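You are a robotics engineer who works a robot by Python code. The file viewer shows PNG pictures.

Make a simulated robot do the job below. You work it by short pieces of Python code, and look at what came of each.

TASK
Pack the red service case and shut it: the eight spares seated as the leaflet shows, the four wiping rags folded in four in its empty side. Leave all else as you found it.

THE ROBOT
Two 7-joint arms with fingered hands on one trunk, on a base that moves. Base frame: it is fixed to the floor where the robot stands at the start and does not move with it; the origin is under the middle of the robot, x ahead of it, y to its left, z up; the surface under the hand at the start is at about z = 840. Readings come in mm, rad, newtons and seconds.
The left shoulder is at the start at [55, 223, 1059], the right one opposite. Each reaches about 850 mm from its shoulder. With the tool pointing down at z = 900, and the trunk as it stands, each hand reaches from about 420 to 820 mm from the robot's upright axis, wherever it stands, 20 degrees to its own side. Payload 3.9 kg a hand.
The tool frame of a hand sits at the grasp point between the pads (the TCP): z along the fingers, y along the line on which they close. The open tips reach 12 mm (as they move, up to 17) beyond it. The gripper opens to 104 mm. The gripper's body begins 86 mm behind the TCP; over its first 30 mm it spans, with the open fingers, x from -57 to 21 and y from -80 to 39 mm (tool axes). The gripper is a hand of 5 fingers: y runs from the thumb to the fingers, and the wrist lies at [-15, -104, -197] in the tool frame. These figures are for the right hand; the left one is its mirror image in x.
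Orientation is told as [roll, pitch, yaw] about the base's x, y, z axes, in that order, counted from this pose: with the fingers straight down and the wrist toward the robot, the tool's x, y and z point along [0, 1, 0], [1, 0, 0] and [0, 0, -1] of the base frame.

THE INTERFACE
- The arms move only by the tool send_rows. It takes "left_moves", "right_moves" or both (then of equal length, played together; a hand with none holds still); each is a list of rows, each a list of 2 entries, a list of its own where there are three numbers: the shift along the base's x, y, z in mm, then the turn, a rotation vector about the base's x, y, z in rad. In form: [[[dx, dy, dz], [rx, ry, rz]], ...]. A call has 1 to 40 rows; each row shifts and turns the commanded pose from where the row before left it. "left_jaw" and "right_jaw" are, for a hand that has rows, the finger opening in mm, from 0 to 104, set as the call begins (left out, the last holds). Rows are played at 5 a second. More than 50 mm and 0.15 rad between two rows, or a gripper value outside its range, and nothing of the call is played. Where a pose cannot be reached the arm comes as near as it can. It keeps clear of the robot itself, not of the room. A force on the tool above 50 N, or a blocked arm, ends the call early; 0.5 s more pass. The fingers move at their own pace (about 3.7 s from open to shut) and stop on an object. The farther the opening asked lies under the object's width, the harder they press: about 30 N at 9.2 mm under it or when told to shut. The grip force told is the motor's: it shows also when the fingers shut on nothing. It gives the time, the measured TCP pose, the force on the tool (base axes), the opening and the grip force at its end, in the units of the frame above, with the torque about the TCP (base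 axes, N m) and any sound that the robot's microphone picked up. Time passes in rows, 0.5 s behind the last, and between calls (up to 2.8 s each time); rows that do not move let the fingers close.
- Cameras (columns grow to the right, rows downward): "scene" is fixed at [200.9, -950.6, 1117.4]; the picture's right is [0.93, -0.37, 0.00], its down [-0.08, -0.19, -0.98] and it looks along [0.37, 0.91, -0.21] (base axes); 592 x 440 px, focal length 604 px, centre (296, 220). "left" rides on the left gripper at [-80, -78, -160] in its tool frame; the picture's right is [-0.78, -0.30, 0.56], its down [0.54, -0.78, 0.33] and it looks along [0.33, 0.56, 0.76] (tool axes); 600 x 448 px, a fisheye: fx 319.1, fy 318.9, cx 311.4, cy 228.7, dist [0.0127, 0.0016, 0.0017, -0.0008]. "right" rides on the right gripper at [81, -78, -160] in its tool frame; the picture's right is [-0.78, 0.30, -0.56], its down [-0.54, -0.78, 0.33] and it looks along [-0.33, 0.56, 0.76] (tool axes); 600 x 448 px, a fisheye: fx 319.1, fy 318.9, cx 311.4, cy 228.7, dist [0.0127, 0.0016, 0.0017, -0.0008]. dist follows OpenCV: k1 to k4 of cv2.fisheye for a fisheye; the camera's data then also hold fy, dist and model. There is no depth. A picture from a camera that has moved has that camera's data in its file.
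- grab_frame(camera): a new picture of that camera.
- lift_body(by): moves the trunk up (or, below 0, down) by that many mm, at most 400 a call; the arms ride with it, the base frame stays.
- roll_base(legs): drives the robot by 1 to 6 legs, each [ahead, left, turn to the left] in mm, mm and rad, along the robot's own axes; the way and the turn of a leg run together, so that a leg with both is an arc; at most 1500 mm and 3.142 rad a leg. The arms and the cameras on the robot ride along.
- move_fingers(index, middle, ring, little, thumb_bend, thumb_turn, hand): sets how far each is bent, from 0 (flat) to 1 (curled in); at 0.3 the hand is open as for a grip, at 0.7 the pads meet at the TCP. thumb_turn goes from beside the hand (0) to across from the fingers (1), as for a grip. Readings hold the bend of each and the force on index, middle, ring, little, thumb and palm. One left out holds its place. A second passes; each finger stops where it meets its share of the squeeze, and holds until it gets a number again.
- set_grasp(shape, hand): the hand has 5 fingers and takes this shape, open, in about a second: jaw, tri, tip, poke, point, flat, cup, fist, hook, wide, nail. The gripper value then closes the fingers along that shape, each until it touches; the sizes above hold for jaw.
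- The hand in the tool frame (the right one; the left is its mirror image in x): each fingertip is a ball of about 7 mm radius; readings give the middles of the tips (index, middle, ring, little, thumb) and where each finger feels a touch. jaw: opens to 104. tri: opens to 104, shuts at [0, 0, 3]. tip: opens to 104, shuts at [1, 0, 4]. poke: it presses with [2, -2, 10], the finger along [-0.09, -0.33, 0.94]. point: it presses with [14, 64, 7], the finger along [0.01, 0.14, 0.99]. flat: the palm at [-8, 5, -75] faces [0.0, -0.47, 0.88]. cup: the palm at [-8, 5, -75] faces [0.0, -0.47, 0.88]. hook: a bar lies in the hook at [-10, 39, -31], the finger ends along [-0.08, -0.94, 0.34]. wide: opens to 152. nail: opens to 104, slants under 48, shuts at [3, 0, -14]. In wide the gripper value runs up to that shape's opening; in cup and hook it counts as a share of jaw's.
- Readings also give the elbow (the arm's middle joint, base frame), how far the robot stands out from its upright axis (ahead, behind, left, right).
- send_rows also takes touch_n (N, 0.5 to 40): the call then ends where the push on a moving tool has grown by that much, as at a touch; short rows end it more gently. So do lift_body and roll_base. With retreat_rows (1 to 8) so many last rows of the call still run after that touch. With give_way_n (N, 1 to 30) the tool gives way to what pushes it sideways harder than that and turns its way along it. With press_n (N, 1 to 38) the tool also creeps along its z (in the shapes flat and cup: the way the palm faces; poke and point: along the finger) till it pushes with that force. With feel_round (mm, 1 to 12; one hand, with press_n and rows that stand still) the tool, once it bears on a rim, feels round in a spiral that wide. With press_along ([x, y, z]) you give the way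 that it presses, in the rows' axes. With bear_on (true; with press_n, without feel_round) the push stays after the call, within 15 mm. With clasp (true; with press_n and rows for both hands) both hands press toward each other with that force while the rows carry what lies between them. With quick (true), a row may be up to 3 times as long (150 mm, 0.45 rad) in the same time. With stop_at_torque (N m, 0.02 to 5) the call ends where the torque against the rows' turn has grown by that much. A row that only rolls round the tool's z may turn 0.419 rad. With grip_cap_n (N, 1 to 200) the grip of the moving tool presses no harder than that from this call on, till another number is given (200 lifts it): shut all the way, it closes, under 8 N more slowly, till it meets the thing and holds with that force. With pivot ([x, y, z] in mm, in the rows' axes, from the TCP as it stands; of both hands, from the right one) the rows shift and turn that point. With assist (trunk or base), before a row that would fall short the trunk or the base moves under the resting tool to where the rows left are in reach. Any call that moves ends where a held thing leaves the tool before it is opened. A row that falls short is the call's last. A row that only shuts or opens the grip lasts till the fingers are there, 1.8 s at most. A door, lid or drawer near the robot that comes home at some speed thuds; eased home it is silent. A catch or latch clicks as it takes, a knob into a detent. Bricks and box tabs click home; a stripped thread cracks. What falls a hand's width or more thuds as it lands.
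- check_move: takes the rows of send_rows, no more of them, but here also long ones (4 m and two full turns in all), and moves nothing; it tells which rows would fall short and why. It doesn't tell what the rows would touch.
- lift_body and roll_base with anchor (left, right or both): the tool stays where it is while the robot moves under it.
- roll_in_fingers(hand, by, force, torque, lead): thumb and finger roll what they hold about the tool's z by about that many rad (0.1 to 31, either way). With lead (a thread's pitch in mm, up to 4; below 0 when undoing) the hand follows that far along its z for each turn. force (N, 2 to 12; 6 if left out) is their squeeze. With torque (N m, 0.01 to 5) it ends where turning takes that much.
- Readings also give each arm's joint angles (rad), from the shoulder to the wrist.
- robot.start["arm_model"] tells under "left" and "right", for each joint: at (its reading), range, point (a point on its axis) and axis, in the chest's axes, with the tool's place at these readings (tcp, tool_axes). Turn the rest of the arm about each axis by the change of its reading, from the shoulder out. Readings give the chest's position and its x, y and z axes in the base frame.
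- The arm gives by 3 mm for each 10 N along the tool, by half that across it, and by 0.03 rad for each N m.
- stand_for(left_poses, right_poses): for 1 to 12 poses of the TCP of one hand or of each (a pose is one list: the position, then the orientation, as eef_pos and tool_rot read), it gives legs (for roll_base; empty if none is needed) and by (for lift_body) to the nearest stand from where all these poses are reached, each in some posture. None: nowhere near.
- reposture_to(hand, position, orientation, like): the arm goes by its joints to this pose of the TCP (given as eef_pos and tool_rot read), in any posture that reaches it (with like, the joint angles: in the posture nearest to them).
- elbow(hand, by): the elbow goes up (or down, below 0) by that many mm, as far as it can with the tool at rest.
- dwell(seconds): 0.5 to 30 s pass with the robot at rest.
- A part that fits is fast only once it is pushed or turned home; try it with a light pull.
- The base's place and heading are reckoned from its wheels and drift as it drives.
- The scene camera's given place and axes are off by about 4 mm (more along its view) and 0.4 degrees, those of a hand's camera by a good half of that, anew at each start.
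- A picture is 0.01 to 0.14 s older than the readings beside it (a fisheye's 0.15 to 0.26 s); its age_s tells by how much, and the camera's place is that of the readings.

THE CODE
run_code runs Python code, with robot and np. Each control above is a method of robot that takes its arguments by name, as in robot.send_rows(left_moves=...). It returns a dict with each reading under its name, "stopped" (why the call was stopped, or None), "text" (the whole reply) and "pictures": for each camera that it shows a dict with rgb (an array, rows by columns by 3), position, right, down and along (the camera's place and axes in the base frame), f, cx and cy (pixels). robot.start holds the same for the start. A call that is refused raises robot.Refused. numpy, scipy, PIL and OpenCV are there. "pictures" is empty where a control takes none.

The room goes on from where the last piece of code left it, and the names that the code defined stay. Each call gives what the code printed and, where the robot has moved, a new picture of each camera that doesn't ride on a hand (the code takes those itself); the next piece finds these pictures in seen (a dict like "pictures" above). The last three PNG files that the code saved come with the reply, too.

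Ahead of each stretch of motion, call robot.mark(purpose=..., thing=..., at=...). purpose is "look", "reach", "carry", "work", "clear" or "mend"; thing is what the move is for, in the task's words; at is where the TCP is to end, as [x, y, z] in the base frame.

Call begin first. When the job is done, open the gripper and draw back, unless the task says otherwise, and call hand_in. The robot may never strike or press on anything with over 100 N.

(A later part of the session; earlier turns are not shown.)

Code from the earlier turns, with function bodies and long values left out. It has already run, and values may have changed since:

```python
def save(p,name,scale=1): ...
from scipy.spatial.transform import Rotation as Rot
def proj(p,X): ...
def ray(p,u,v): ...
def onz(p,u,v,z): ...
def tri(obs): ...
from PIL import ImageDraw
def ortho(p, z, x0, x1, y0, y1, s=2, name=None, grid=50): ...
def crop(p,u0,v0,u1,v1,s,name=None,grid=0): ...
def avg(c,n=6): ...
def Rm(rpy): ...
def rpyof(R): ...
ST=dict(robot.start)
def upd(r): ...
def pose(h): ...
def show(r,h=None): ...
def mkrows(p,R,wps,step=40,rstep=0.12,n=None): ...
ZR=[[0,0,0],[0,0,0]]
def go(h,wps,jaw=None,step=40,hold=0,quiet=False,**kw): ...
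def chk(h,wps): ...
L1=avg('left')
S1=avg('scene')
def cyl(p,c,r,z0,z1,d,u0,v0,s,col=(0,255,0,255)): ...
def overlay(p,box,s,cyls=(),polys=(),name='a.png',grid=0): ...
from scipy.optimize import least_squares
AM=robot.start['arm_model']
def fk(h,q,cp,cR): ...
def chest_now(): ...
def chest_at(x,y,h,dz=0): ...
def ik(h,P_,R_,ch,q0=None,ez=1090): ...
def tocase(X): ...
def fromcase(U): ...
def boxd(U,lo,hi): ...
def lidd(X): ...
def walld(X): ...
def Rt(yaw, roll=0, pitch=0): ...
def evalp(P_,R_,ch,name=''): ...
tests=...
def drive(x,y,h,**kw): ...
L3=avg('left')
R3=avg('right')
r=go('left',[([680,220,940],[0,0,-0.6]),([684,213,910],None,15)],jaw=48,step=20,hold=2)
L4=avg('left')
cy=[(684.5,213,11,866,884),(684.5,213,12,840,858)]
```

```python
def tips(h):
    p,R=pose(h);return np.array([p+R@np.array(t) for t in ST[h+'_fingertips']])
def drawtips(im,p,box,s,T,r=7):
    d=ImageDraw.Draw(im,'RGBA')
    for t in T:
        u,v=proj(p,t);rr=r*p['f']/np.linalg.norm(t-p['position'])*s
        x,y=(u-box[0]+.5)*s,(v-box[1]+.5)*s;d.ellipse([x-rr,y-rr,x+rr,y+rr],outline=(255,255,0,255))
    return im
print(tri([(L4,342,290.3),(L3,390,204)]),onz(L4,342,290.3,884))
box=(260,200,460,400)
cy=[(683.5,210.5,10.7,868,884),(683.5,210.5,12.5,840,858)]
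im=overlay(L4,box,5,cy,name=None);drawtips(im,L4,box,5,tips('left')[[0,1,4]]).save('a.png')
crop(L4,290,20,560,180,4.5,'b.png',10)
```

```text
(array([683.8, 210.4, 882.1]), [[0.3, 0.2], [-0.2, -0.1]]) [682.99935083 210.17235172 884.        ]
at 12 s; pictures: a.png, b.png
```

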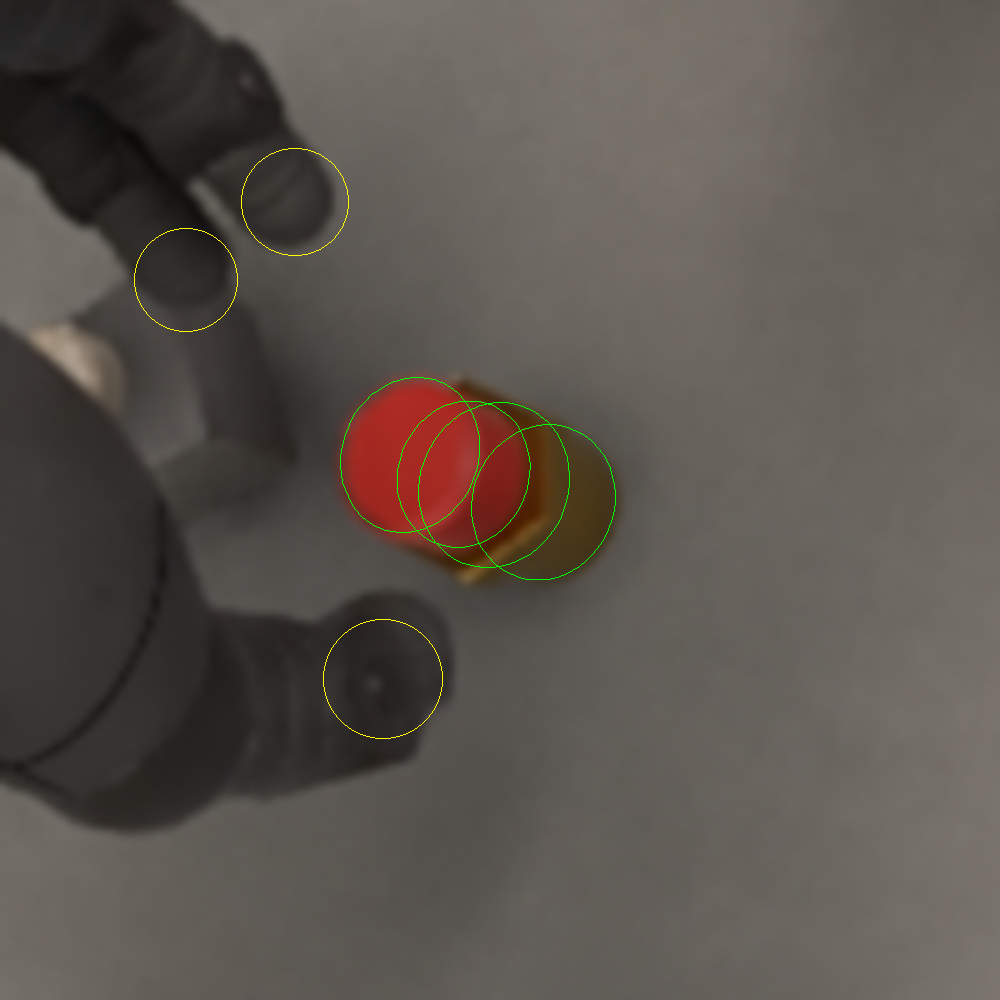

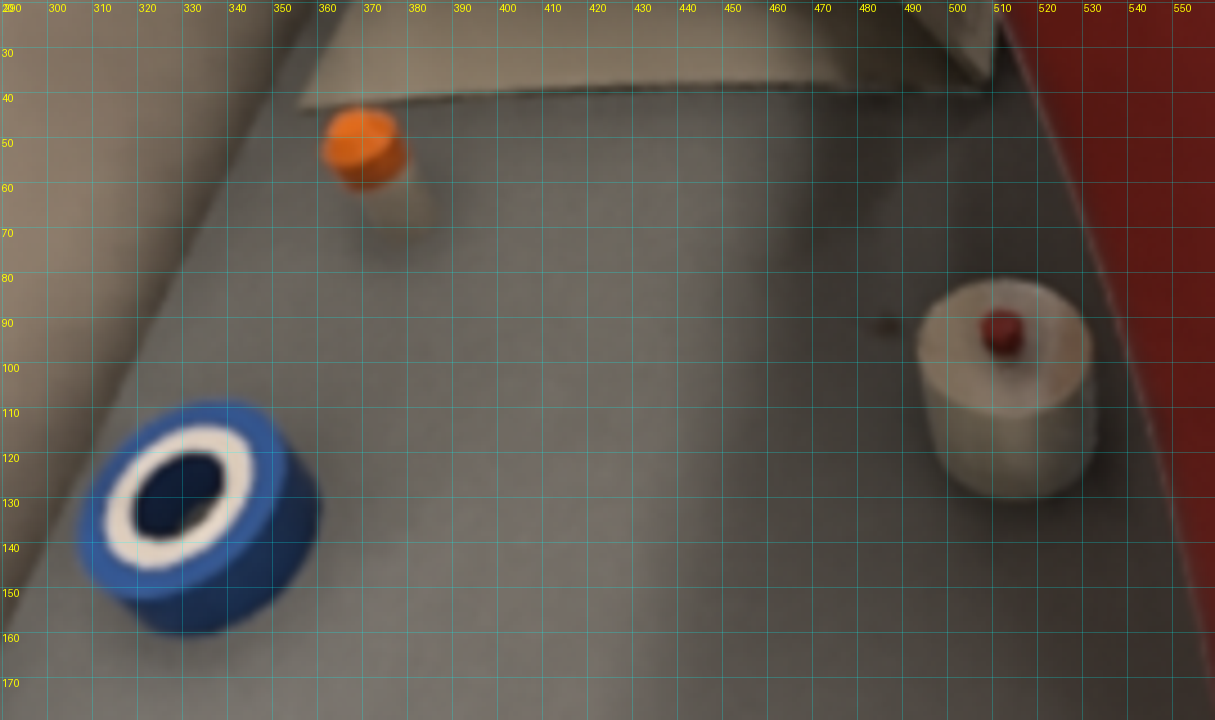

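```python
c=onz(L4,343,293.5,884);print(c)
robot.mark(purpose='reach',thing='red-capped spare',at=[c[0],c[1],880])
r=go('left',[([c[0],c[1],880],None)],step=15,touch_n=5)
r=upd(robot.send_rows(left_moves=[ZR],left_jaw=8,grip_cap_n=12));show(r,'left');print(r['left_fingertips'])
L5=avg('left',3)
box=(260,200,460,400)
im=overlay(L5,box,5,[(c[0],c[1],10.7,868,884),(c[0],c[1],12.5,840,858)],name=None,grid=10);drawtips(im,L5,box,5,tips('left')[[0,1,4]]).save('a.png')
```

```text
[681.11667917 211.67306369 884.        ]
t 13.8 stopped: None
left pos [680.6 211.7 879.9] rot [-0.002  0.002 -0.602] F [-0.1, 0.1, 0.2] w 47.8 gf 0.1 ff [0.0, 0.0, 0.0, 0.0, 0.0, 0.1]
   q [1.513, 1.213, -1.244, 1.782, 1.457, -1.066, 0.11] elb [360.0, 461.0, 1038.0]
  >> left joints allow a turn about the tool's z of: [2.793, -3.142]
t 15.4 stopped: None
left pos [680.5 211.5 880.1] rot [-0.002  0.    -0.602] F [-0.1, -0.1, 0.1] w 16.0 gf 8.4 ff [3.8, 4.3, 0.1, 0.1, 7.9, 0.0]
   q [1.513, 1.213, -1.244, 1.782, 1.457, -1.066, 0.11] elb [360.0, 461.0, 1038.0]
  >> left joints allow a turn about the tool's z of: [2.793, -3.142]
[[-8.4, 12.5, 3.9], [9.2, 15.3, 3.8], [25.3, -7.9, -60.5], [35.6, -7.4, -67.0], [-0.3, -17.2, 3.5]]
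at 15 s; pictures: scene, a.png
```

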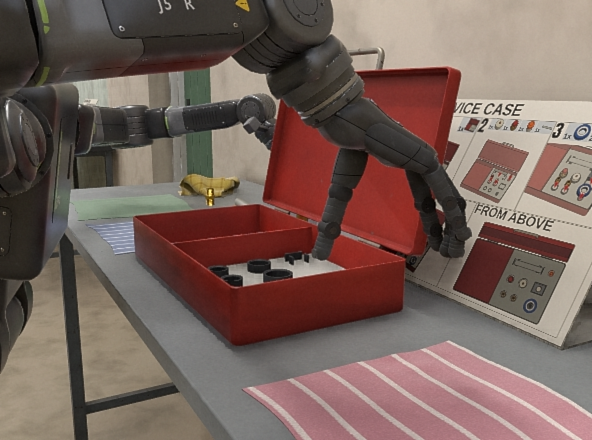

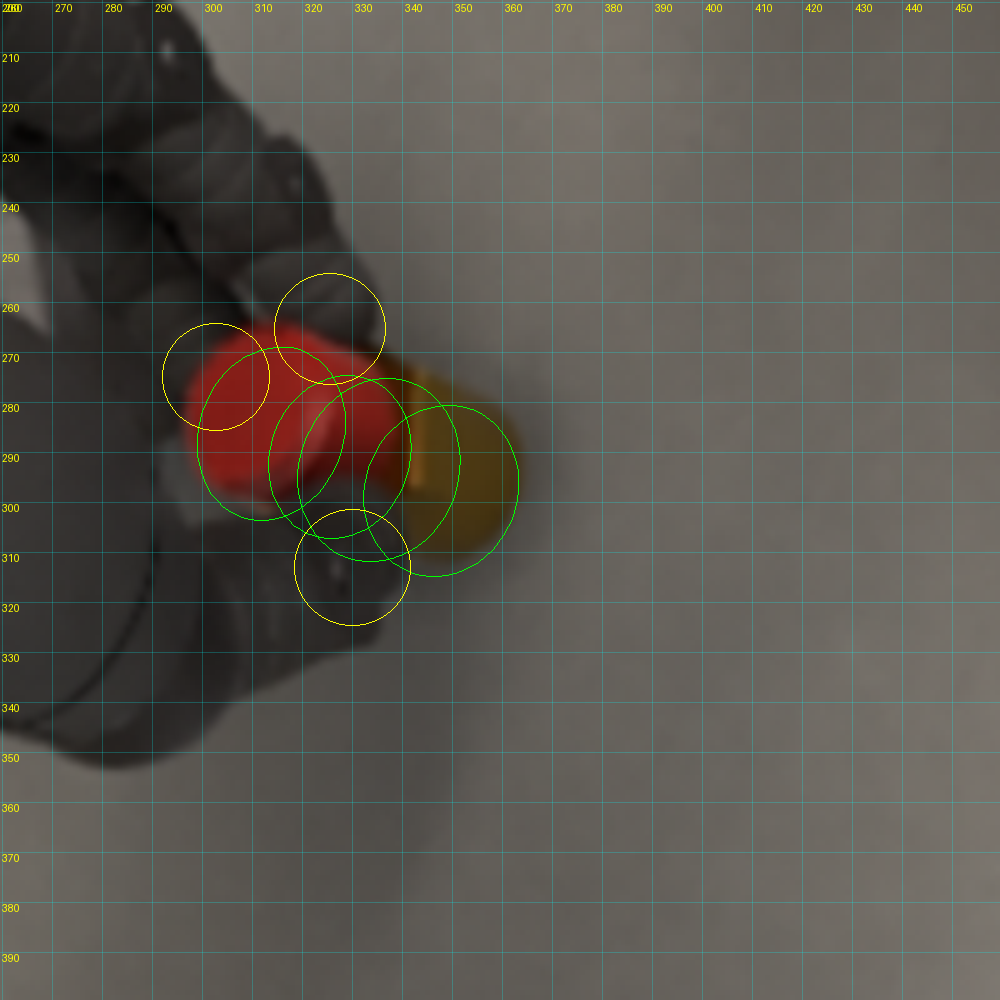

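```python
from scipy.spatial.transform import Slerp
def smooth(p,R,wps,step=40,rstep=0.12,rad=35,slow_end=True):
    # polyline with rounded corners; orientation interpolated over the way
    P_=[np.array(p,float)];Rs=[R]
    for w in wps:
        P_.append(np.array(w[0],float));Rs.append(Rs[-1] if (len(w)<2 or w[1] is None) else (Rm(w[1]) if np.shape(w[1])==(3,) else np.array(w[1])))
    P_=np.array(P_);rr=Rot.from_matrix(np.array(Rs))
    seg=np.linalg.norm(np.diff(P_,axis=0),axis=1);ang=np.array([(rr[i+1]*rr[i].inv()).magnitude() for i in range(len(seg))])
    cost=np.maximum(np.maximum(seg/step,ang/rstep),1e-3);T=np.r_[0,np.cumsum(cost)]
    n=int(np.ceil(T[-1]));t=np.linspace(0,T[-1],n+1);sl=Slerp(T,rr)
    def at(tt):
        x=np.array([np.interp(tt,T,P_[:,k]) for k in range(3)])
        for i in range(1,len(P_)-1):
            a=min(rad/max(seg[i-1],1e-6),0.5)*cost[i-1];b=min(rad/max(seg[i],1e-6),0.5)*cost[i]
            if T[i]-a<tt<T[i]+b:
                s=(tt-T[i]+a)/(a+b);p0=P_[i]+(P_[i-1]-P_[i])*a/cost[i-1];p2=P_[i]+(P_[i+1]-P_[i])*b/cost[i]
                x=(1-s)**2*p0+2*s*(1-s)*P_[i]+s*s*p2
        return x
    X=np.array([at(tt) for tt in t]);Q=sl(np.clip(t,0,T[-1]))
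    return [[(X[i+1]-X[i]).tolist(),(Q[i+1]*Q[i].inv()).as_rotvec().tolist()] for i in range(n)]
def simulate(h,rows):
    p,R=pose(h);q=np.array(ST[h+'_joint angles']);ch=chest_now();lo,hi=np.array(AM[h]['range']).T;out=[]
    for d,rv in rows:
        p=p+d;R=Rot.from_rotvec(rv).as_matrix()@R;q0=q.copy()
        def f(q):
            a,B,_=fk(h,q,*ch);return np.r_[a-p,200*Rot.from_matrix(B@R.T).as_rotvec(),1.0*(q-q0)]
        q=least_squares(f,np.clip(q0,lo+.03,hi-.03),bounds=(lo+.02,hi-.02)).x
        pts=fk(h,q,*ch)[2];arm=np.r_[np.linspace(pts[1],pts[3],8),np.linspace(pts[3],pts[5],10)]
        cam=p+R@[-80 if h=='left' else 80,-78,-160]
        out.append((lidd(arm).min(),lidd(cam),pts[3],q))
    i=np.argmin([o[0] for o in out])
    print('sim: min arm-lid %.0f (row %d), cam %.0f, end elbow'%(out[i][0],i,min(o[1] for o in out)),out[-1][2].round(),out[-1][3].round(2))
def flow(h,wps,jaw=None,step=40,rad=35,hold=0,dry=False,rstep=0.12,**kw):
    p,R=pose(h);rows=smooth(p,R,wps,step,rstep,rad)
    if dry:
        simulate(h,rows);print(len(rows),robot.check_move(**{h+'_moves':rows})['text'].split('\n')[0]);return
    a={h+'_moves':rows+[ZR]*hold}
    if jaw is not None:a[h+'_jaw']=jaw
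    r=upd(robot.send_rows(**a,**kw));show(r,h);return r
flow('left',[([680,212,950],None),([470,170,965],Rt(-0.4)),([455,-60,965],None),([463,-147,935],None)],dry=True)
robot.mark(purpose='carry',thing='red-capped spare',at=[463,-147,902])
r=flow('left',[([680,212,950],None),([470,170,965],Rt(-0.4)),([455,-60,965],None)])
L6=avg('left',3);save(L6,'a.png',2)
flow('left',[([463,-147,935],None)],dry=True)
```

```text
sim: min arm-lid 165 (row 2), cam 80, end elbow [ 442.  171. 1265.] [ 2.42  0.13 -1.88  2.13  1.4  -1.14  1.82]
16 left hand would fall short: row 8, 9 (row 8: joint 4 at its end (1 is at the shoulder); short by 21.0 mm and 0.017 rad; another posture of the arm reaches the last pose; with assist the robot looks for a place from which the rows are in reach)
t 17.4 stopped: None
left pos [483.8 167.5 965.6] rot [ 0.004  0.003 -0.401] F [-0.1, -0.3, -1.2] w 16.2 gf 12.0 ff [6.0, 6.3, 0.0, 0.0, 10.5, 0.1]
   q [1.735, 1.433, -1.07, 2.512, 1.504, -1.438, 0.845] elb [296.0, 493.0, 1069.0]
  >> left hand out of reach, approached as far as the arm can: row 8 (row 8: joint 4 at its end (1 is at the shoulder); short by 34.0 mm and 0.017 rad)
  >> left joints allow a turn about the tool's z of: [3.84, 0.0]
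sim: min arm-lid 124 (row 7), cam 224, end elbow [ 503.  180. 1144.] [ 1.99  0.19 -1.53  2.12  1.2  -1.59  1.69]
8 left hand would fall short: row 1, 2 (row 1: joint 4 at its end (1 is at the shoulder); short by 30.0 mm and 0.0 rad; another posture of the arm reaches the last pose; with assist the robot looks for a place from which the rows are in reach)
at 17 s; pictures: scene, a.png
```

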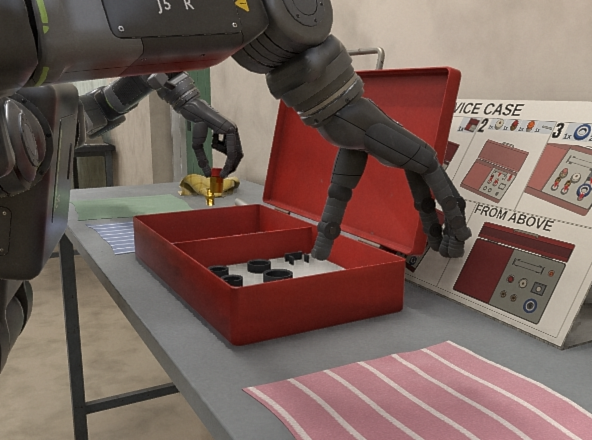

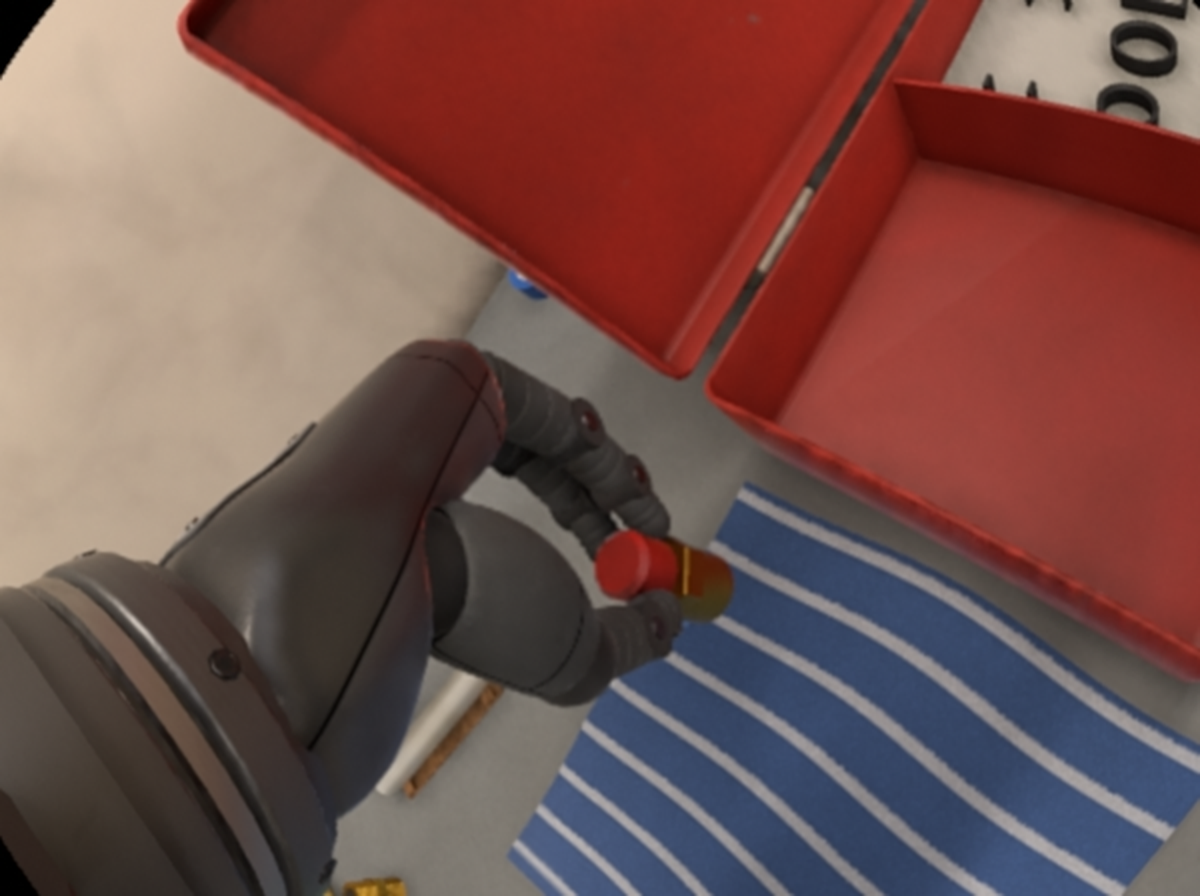

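```python
print(robot.check_move(left_moves=[ZR])['text']);print(tips('left').round())
flow('left',[([505,90,975],None),([490,-60,965],None),([463,-147,935],None)],dry=True)
flow('left',[([500,90,985],Rt(-0.5)),([480,-60,965],Rt(-0.5)),([463,-147,935],None)],dry=True)
```

```text
every row is in reach
left fingertips at the last pose, as now bent (base frame): [[492.0, 154.0, 961.0], [500.0, 170.0, 961.0], [490.0, 192.0, 1030.0], [493.0, 203.0, 1035.0], [469.0, 173.0, 963.0]]
[[ 492.  155.  962.]
 [ 500.  171.  961.]
 [ 490.  191. 1031.]
 [ 493.  204. 1036.]
 [ 469.  174.  963.]]
sim: min arm-lid 104 (row 8), cam 211, end elbow [ 512.  173. 1097.] [ 1.83  0.17 -1.4   2.12  1.11 -1.75  1.62]
9 every row is in reach
sim: min arm-lid 109 (row 8), cam 218, end elbow [ 513.  185. 1095.] [ 1.83  0.21 -1.4   2.14  1.11 -1.68  1.53]
9 every row is in reach
at 17 s; pictures: scene
```

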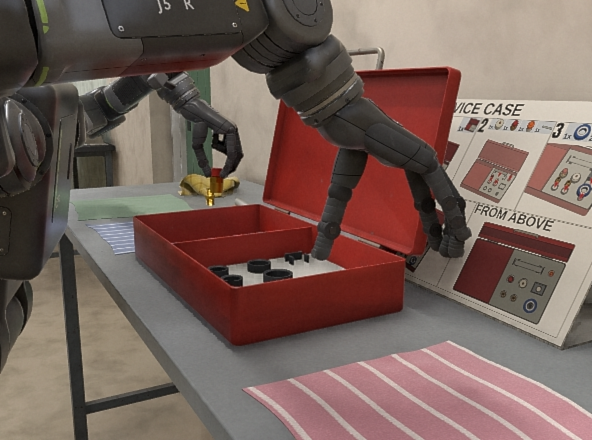

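```python
r=flow('left',[([498,90,985],Rt(-0.4)),([480,-70,968],None),([462,-147,945],None),([462,-147,925],None)],step=35,rad=20)
L7=avg('left');save(L7,'a.png',2)
crop(L7,280,230,440,360,7,'b.png',10)
S2=avg('scene',3);crop(S2,190,170,350,300,6,'c.png',10)
```

```text
t 19.9 stopped: None
left pos [ 462.3 -147.7  924.2] rot [-0.005  0.    -0.403] F [0.0, -0.1, -0.9] w 15.5 gf 12.3 ff [5.8, 7.0, 0.0, 0.0, 10.8, 0.1]
   q [1.84, 0.188, -1.44, 2.15, 1.101, -1.705, 1.653] elb [513.0, 178.0, 1099.0]
  >> left joints allow a turn about the tool's z of: [4.189, -1.745]
at 20 s; pictures: scene, a.png, b.png, c.png
```

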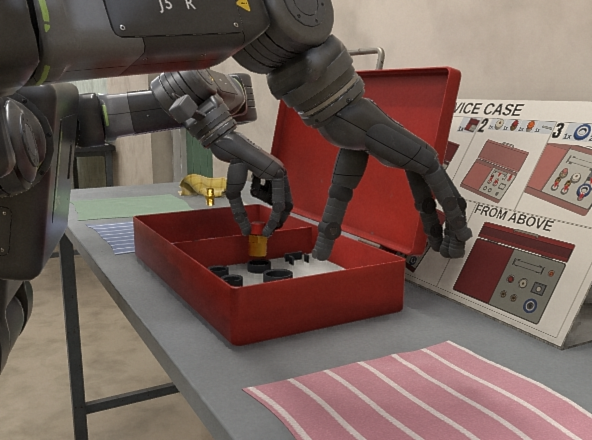

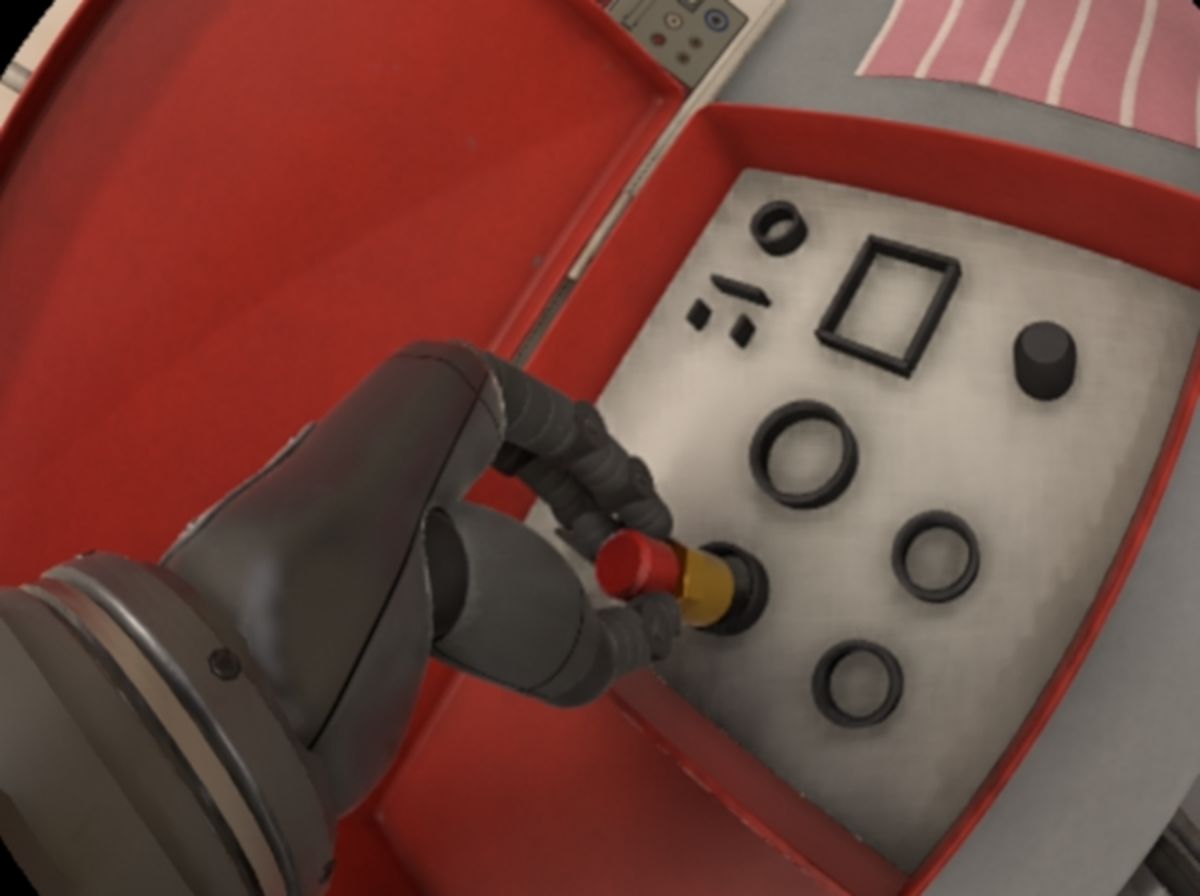

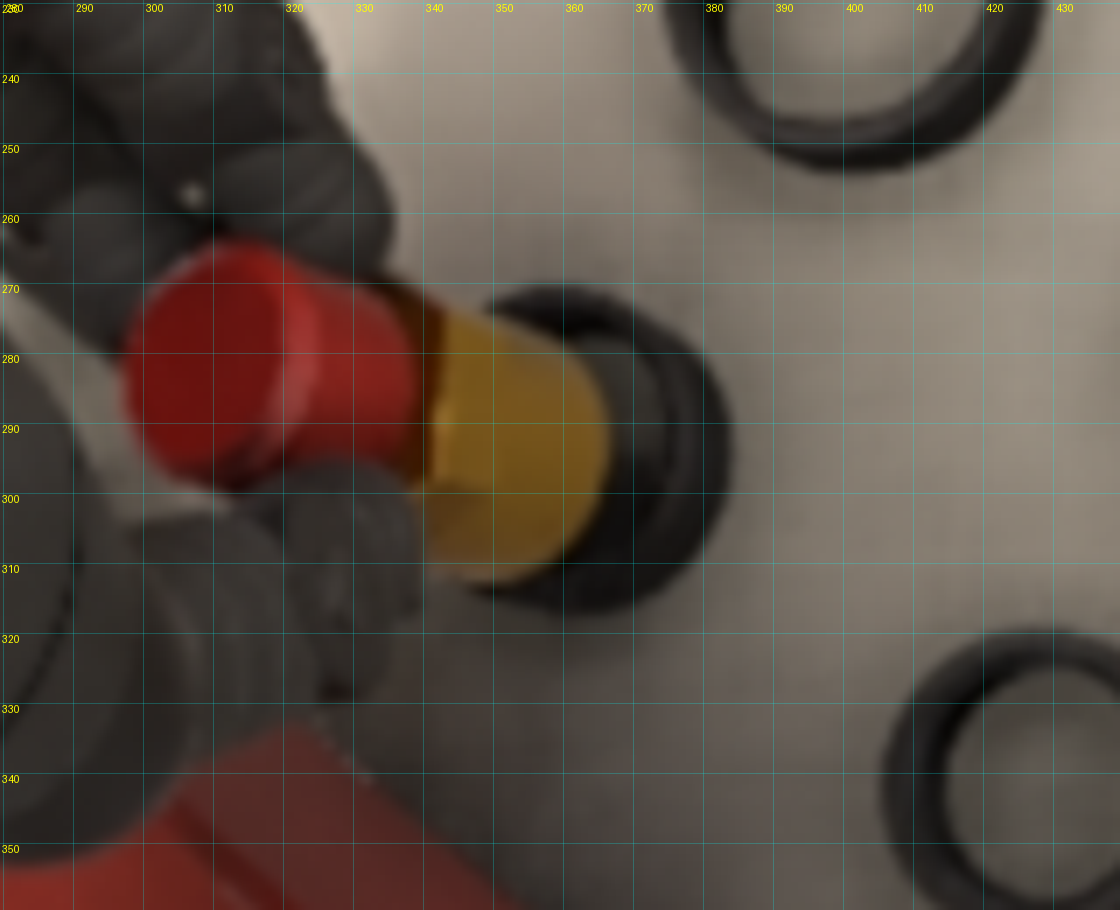

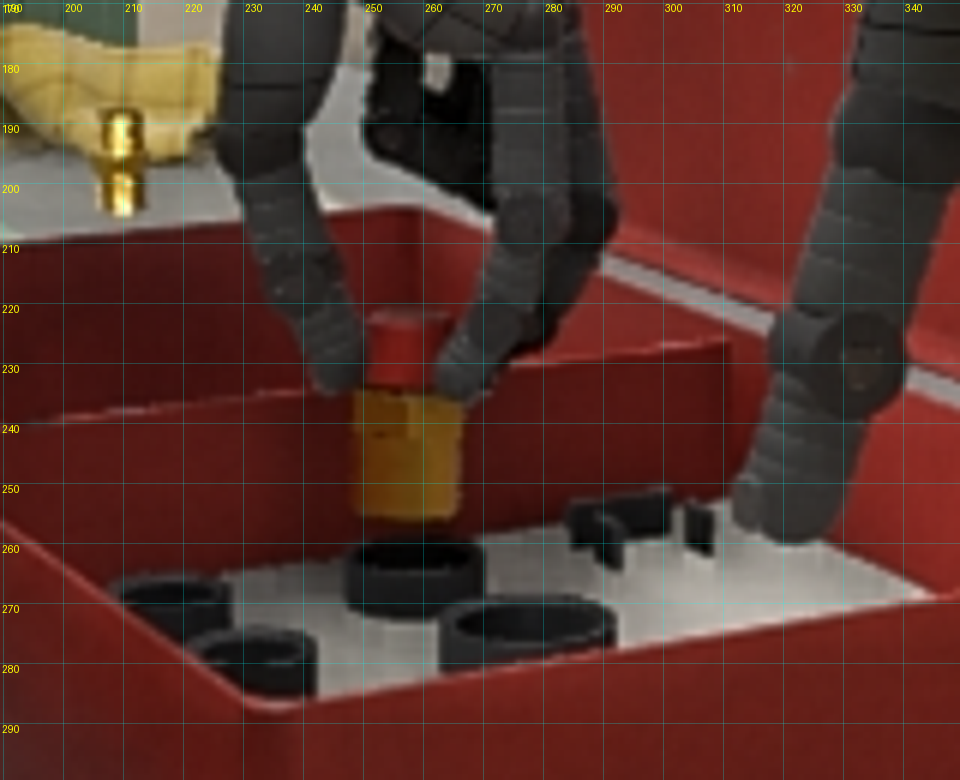

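```python
def edgefit(p,models,init,box=None,sig=0.8,rng=2.5):
    pass
def fitcirc(p,pts,z,r=None):
    X=np.array([onz(p,u,v,z)[:2] for u,v in pts])
    if r is None:
        s=least_squares(lambda a:np.linalg.norm(X-a[:2],axis=1)-a[2],np.r_[X.mean(0),10]);return s.x.round(1),np.abs(s.fun).max().round(1)
    s=least_squares(lambda a:np.linalg.norm(X-a[:2],axis=1)-r,X.mean(0));return s.x.round(1),np.abs(s.fun).max().round(1)
print('part',fitcirc(L7,[(360,278),(365,284),(366.6,292),(365,301),(360,308.5),(352,313)],884.2,12.7))
print('ring bottom',fitcirc(L7,[(372,273.5),(380,281),(384,293),(382,304),(375,313),(364,317.5)],861,17))
print('ring top',fitcirc(L7,[(349,273),(358,270.3),(368,274),(376,283),(378,293),(348,314.5)],875,17))
overlay(L7,(280,230,440,360),7,[(464.5,-150,17,861,875),(463.3,-150,12.7,884.2,903)],name='a.png')
ortho(L7,875,340,610,-350,-70,4,'b.png',20)
```

```text
part (array([ 462.4, -150.8]), np.float64(0.7))
ring bottom (array([ 464.9, -153.1]), np.float64(1.0))
ring top (array([ 464.4, -152.6]), np.float64(0.5))
at 20 s; pictures: a.png, b.png
```

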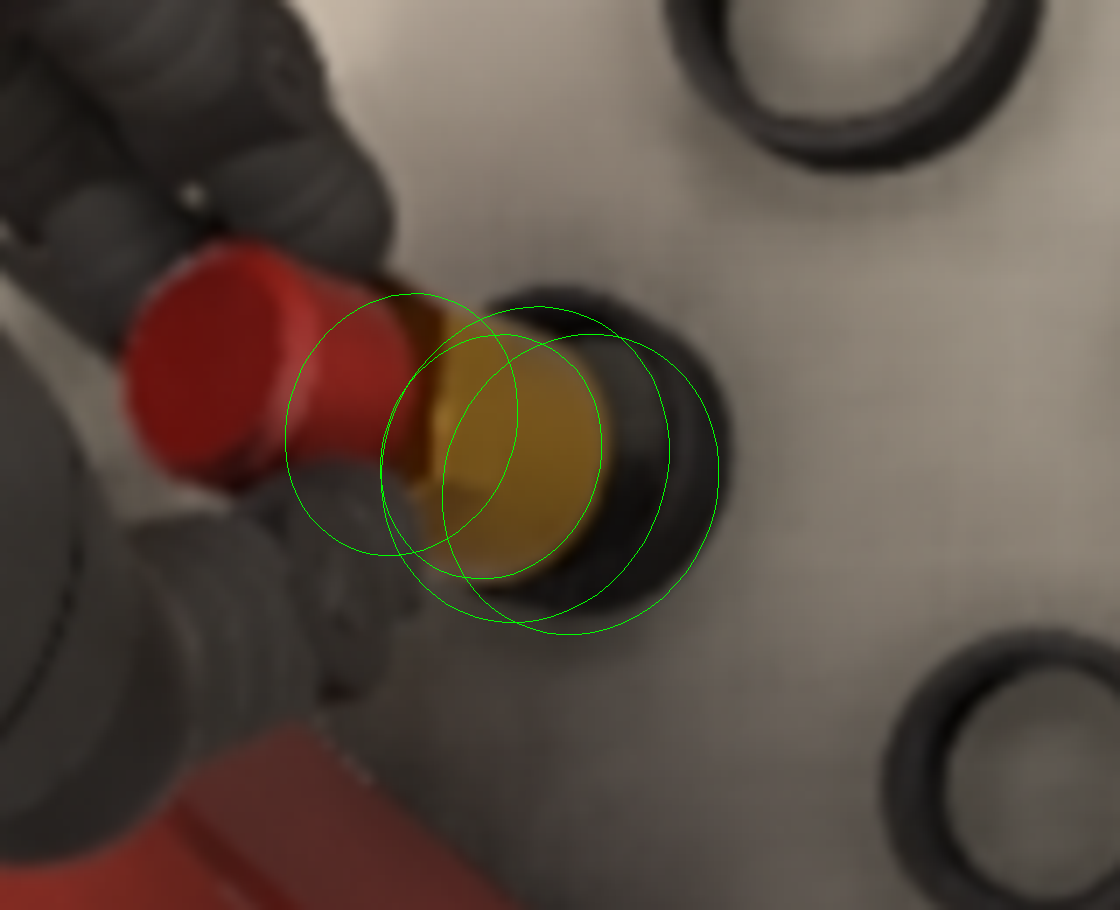

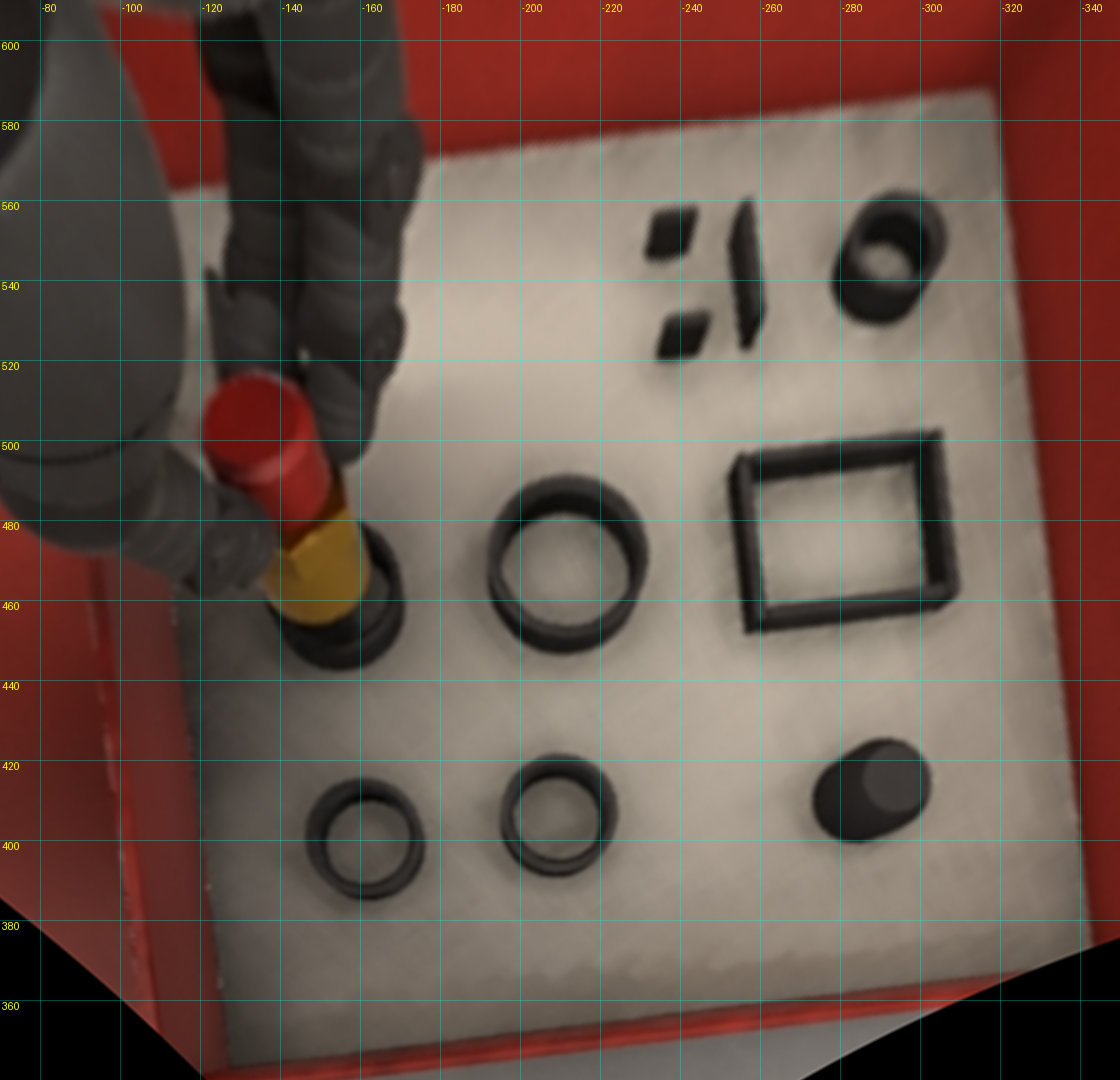

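```python
p,R=pose('left')
r=go('left',[(p+[1.7,-1.8,-5],None),(p+[1.7,-1.8,-27],None,4)],touch_n=4)
L8=avg('left',3);crop(L8,280,230,440,360,6,'b.png',10)
S2=avg('scene',3);crop(S2,190,170,350,300,6,'c.png',10)
```

```text
t 22.0 stopped: stopped in row 7 (left hand): the force on the tool changed by as much as was asked; the commanded pose now lies on the row's line, as far along as the tool got
left pos [ 464.6 -150.3  902.7] rot [-0.005  0.002 -0.403] F [-0.3, -0.2, -0.3] w 16.2 gf 11.9 ff [6.6, 6.8, 0.0, 0.0, 11.0, 0.1]
   q [1.815, 0.187, -1.496, 2.15, 1.051, -1.674, 1.67] elb [514.0, 177.0, 1090.0]
  >> left joints allow a turn about the tool's z of: [4.189, -1.571]
  >> stopped in row 7 (left hand): the force on the tool changed by as much as was asked; the commanded pose now lies on the row's line, as far along as the tool got
at 22 s; pictures: scene, b.png, c.png
```

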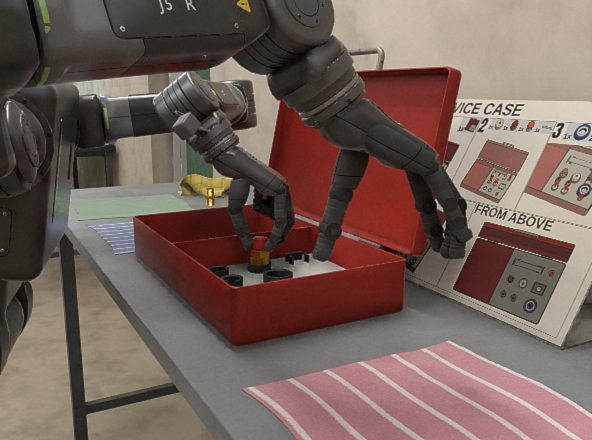

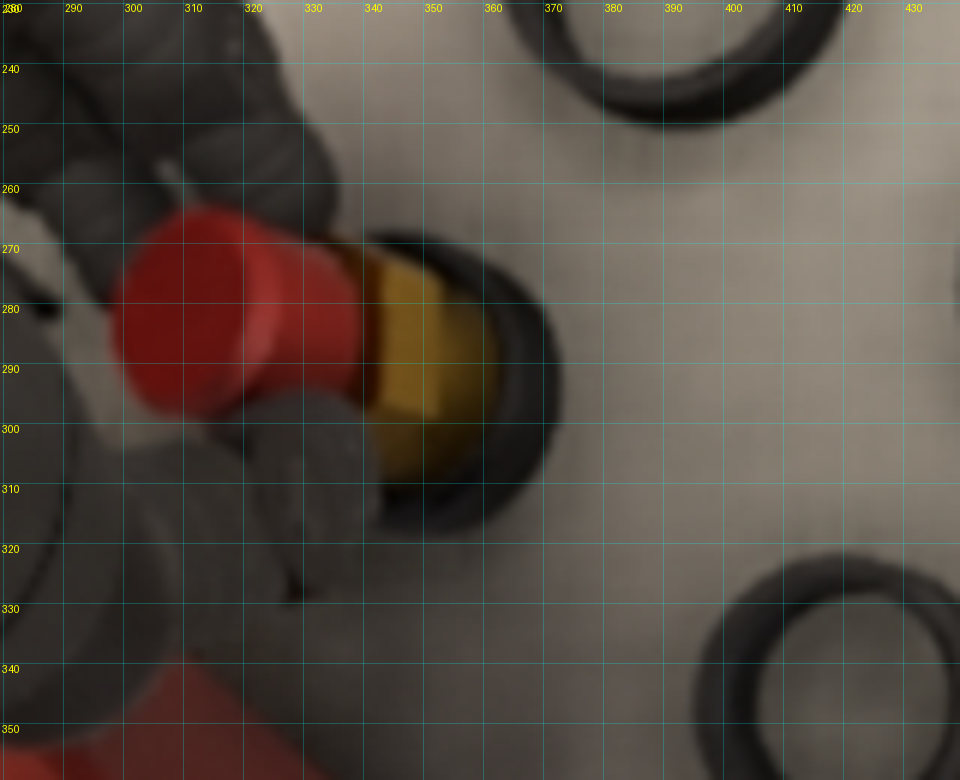

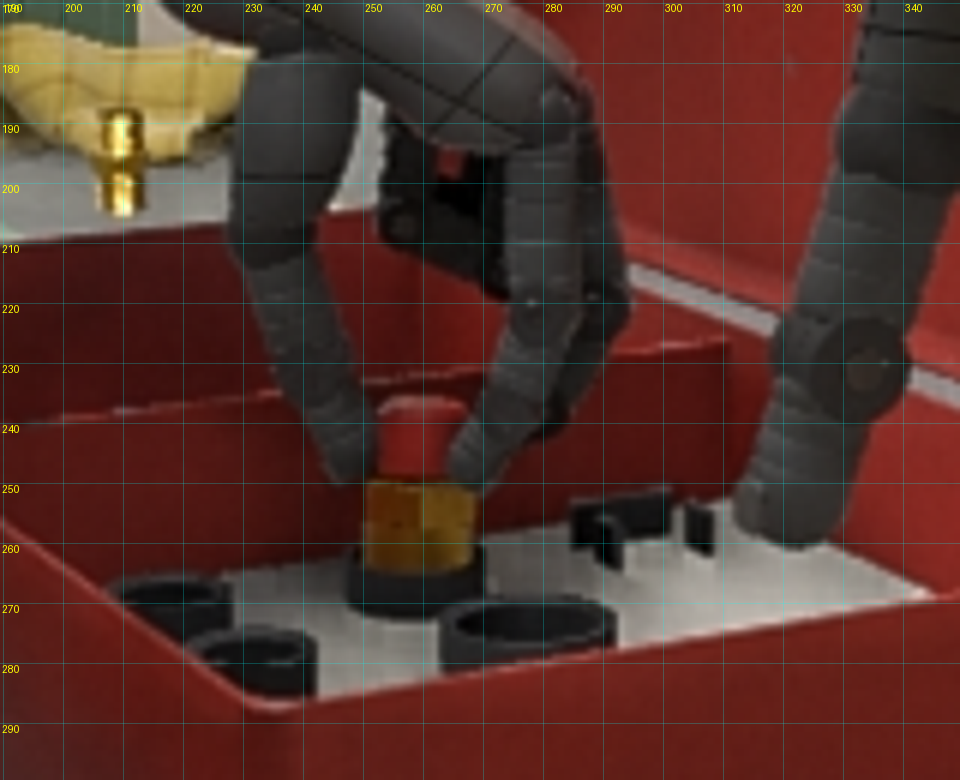

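```python
robot.mark(purpose='work',thing='red-capped spare',at=[464.6,-150.3,902])
r=upd(robot.send_rows(left_moves=[ZR]*4,press_n=8));show(r,'left');print(r['left_fingertips'])
S2=avg('scene',3);crop(S2,190,170,350,300,6,'c.png',10)
```

```text
t 23.0 stopped: None
left pos [ 463.7 -150.6  901.8] rot [-0.007 -0.003 -0.403] F [-0.4, -0.4, 5.8] w 15.0 gf 12.1 ff [6.2, 9.0, 0.0, 0.0, 13.2, 0.0]
   q [1.812, 0.185, -1.497, 2.154, 1.044, -1.674, 1.674] elb [514.0, 176.0, 1089.0]
  >> left joints allow a turn about the tool's z of: [4.189, -1.571]
[[-8.4, 11.9, 3.5], [8.2, 14.2, 3.3], [24.7, -3.9, -65.4], [37.5, -5.5, -70.1], [0.2, -17.1, 3.2]]
at 23 s; pictures: scene, c.png
```

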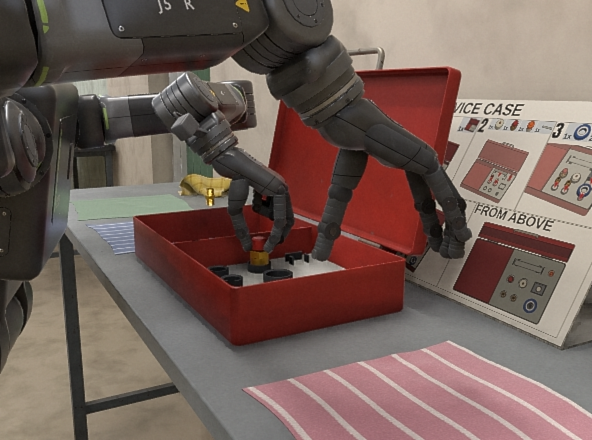

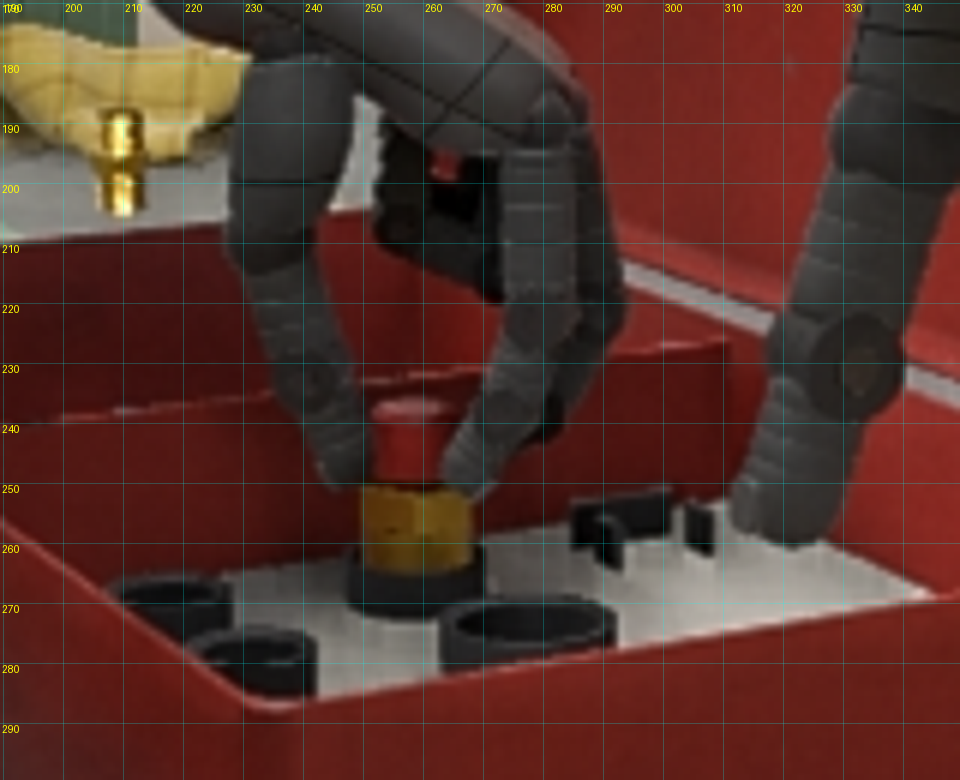

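```python
def tubelines(c,ang,L,r):
    a=np.array([-np.sin(ang),np.cos(ang),0]);b=np.array([np.cos(ang),np.sin(ang),0]);t=np.linspace(0,2*np.pi,17);c=np.array(c,float)
    return [[c+s*a*L/2+r*(np.cos(x)*b+np.sin(x)*np.array([0,0,1])) for x in t] for s in (-1,-.5,0,.5,1)]
print(tri([(L1,402,198.5),(L3,352,438)]),tri([(L1,483.5,159.5),(L3,421,339)]))
tl=tubelines([602,378,857],-0.02,130,10.5)
overlay(L1,(380,130,510,230),8,polys=tl,name='a.png')
overlay(L3,(320,310,460,448),7,polys=tl,name='b.png')
overlay(S1,(220,185,270,215),16,polys=tl,name='c.png')
```

```text
(array([609.1, 436.9, 851.1]), [[1.1, 0.6], [-1.8, 0.2]]) (array([603.4, 312.3, 848.6]), [[0.1, 0.0], [-0.1, 0.0]])
at 23 s; pictures: a.png, b.png, c.png
```

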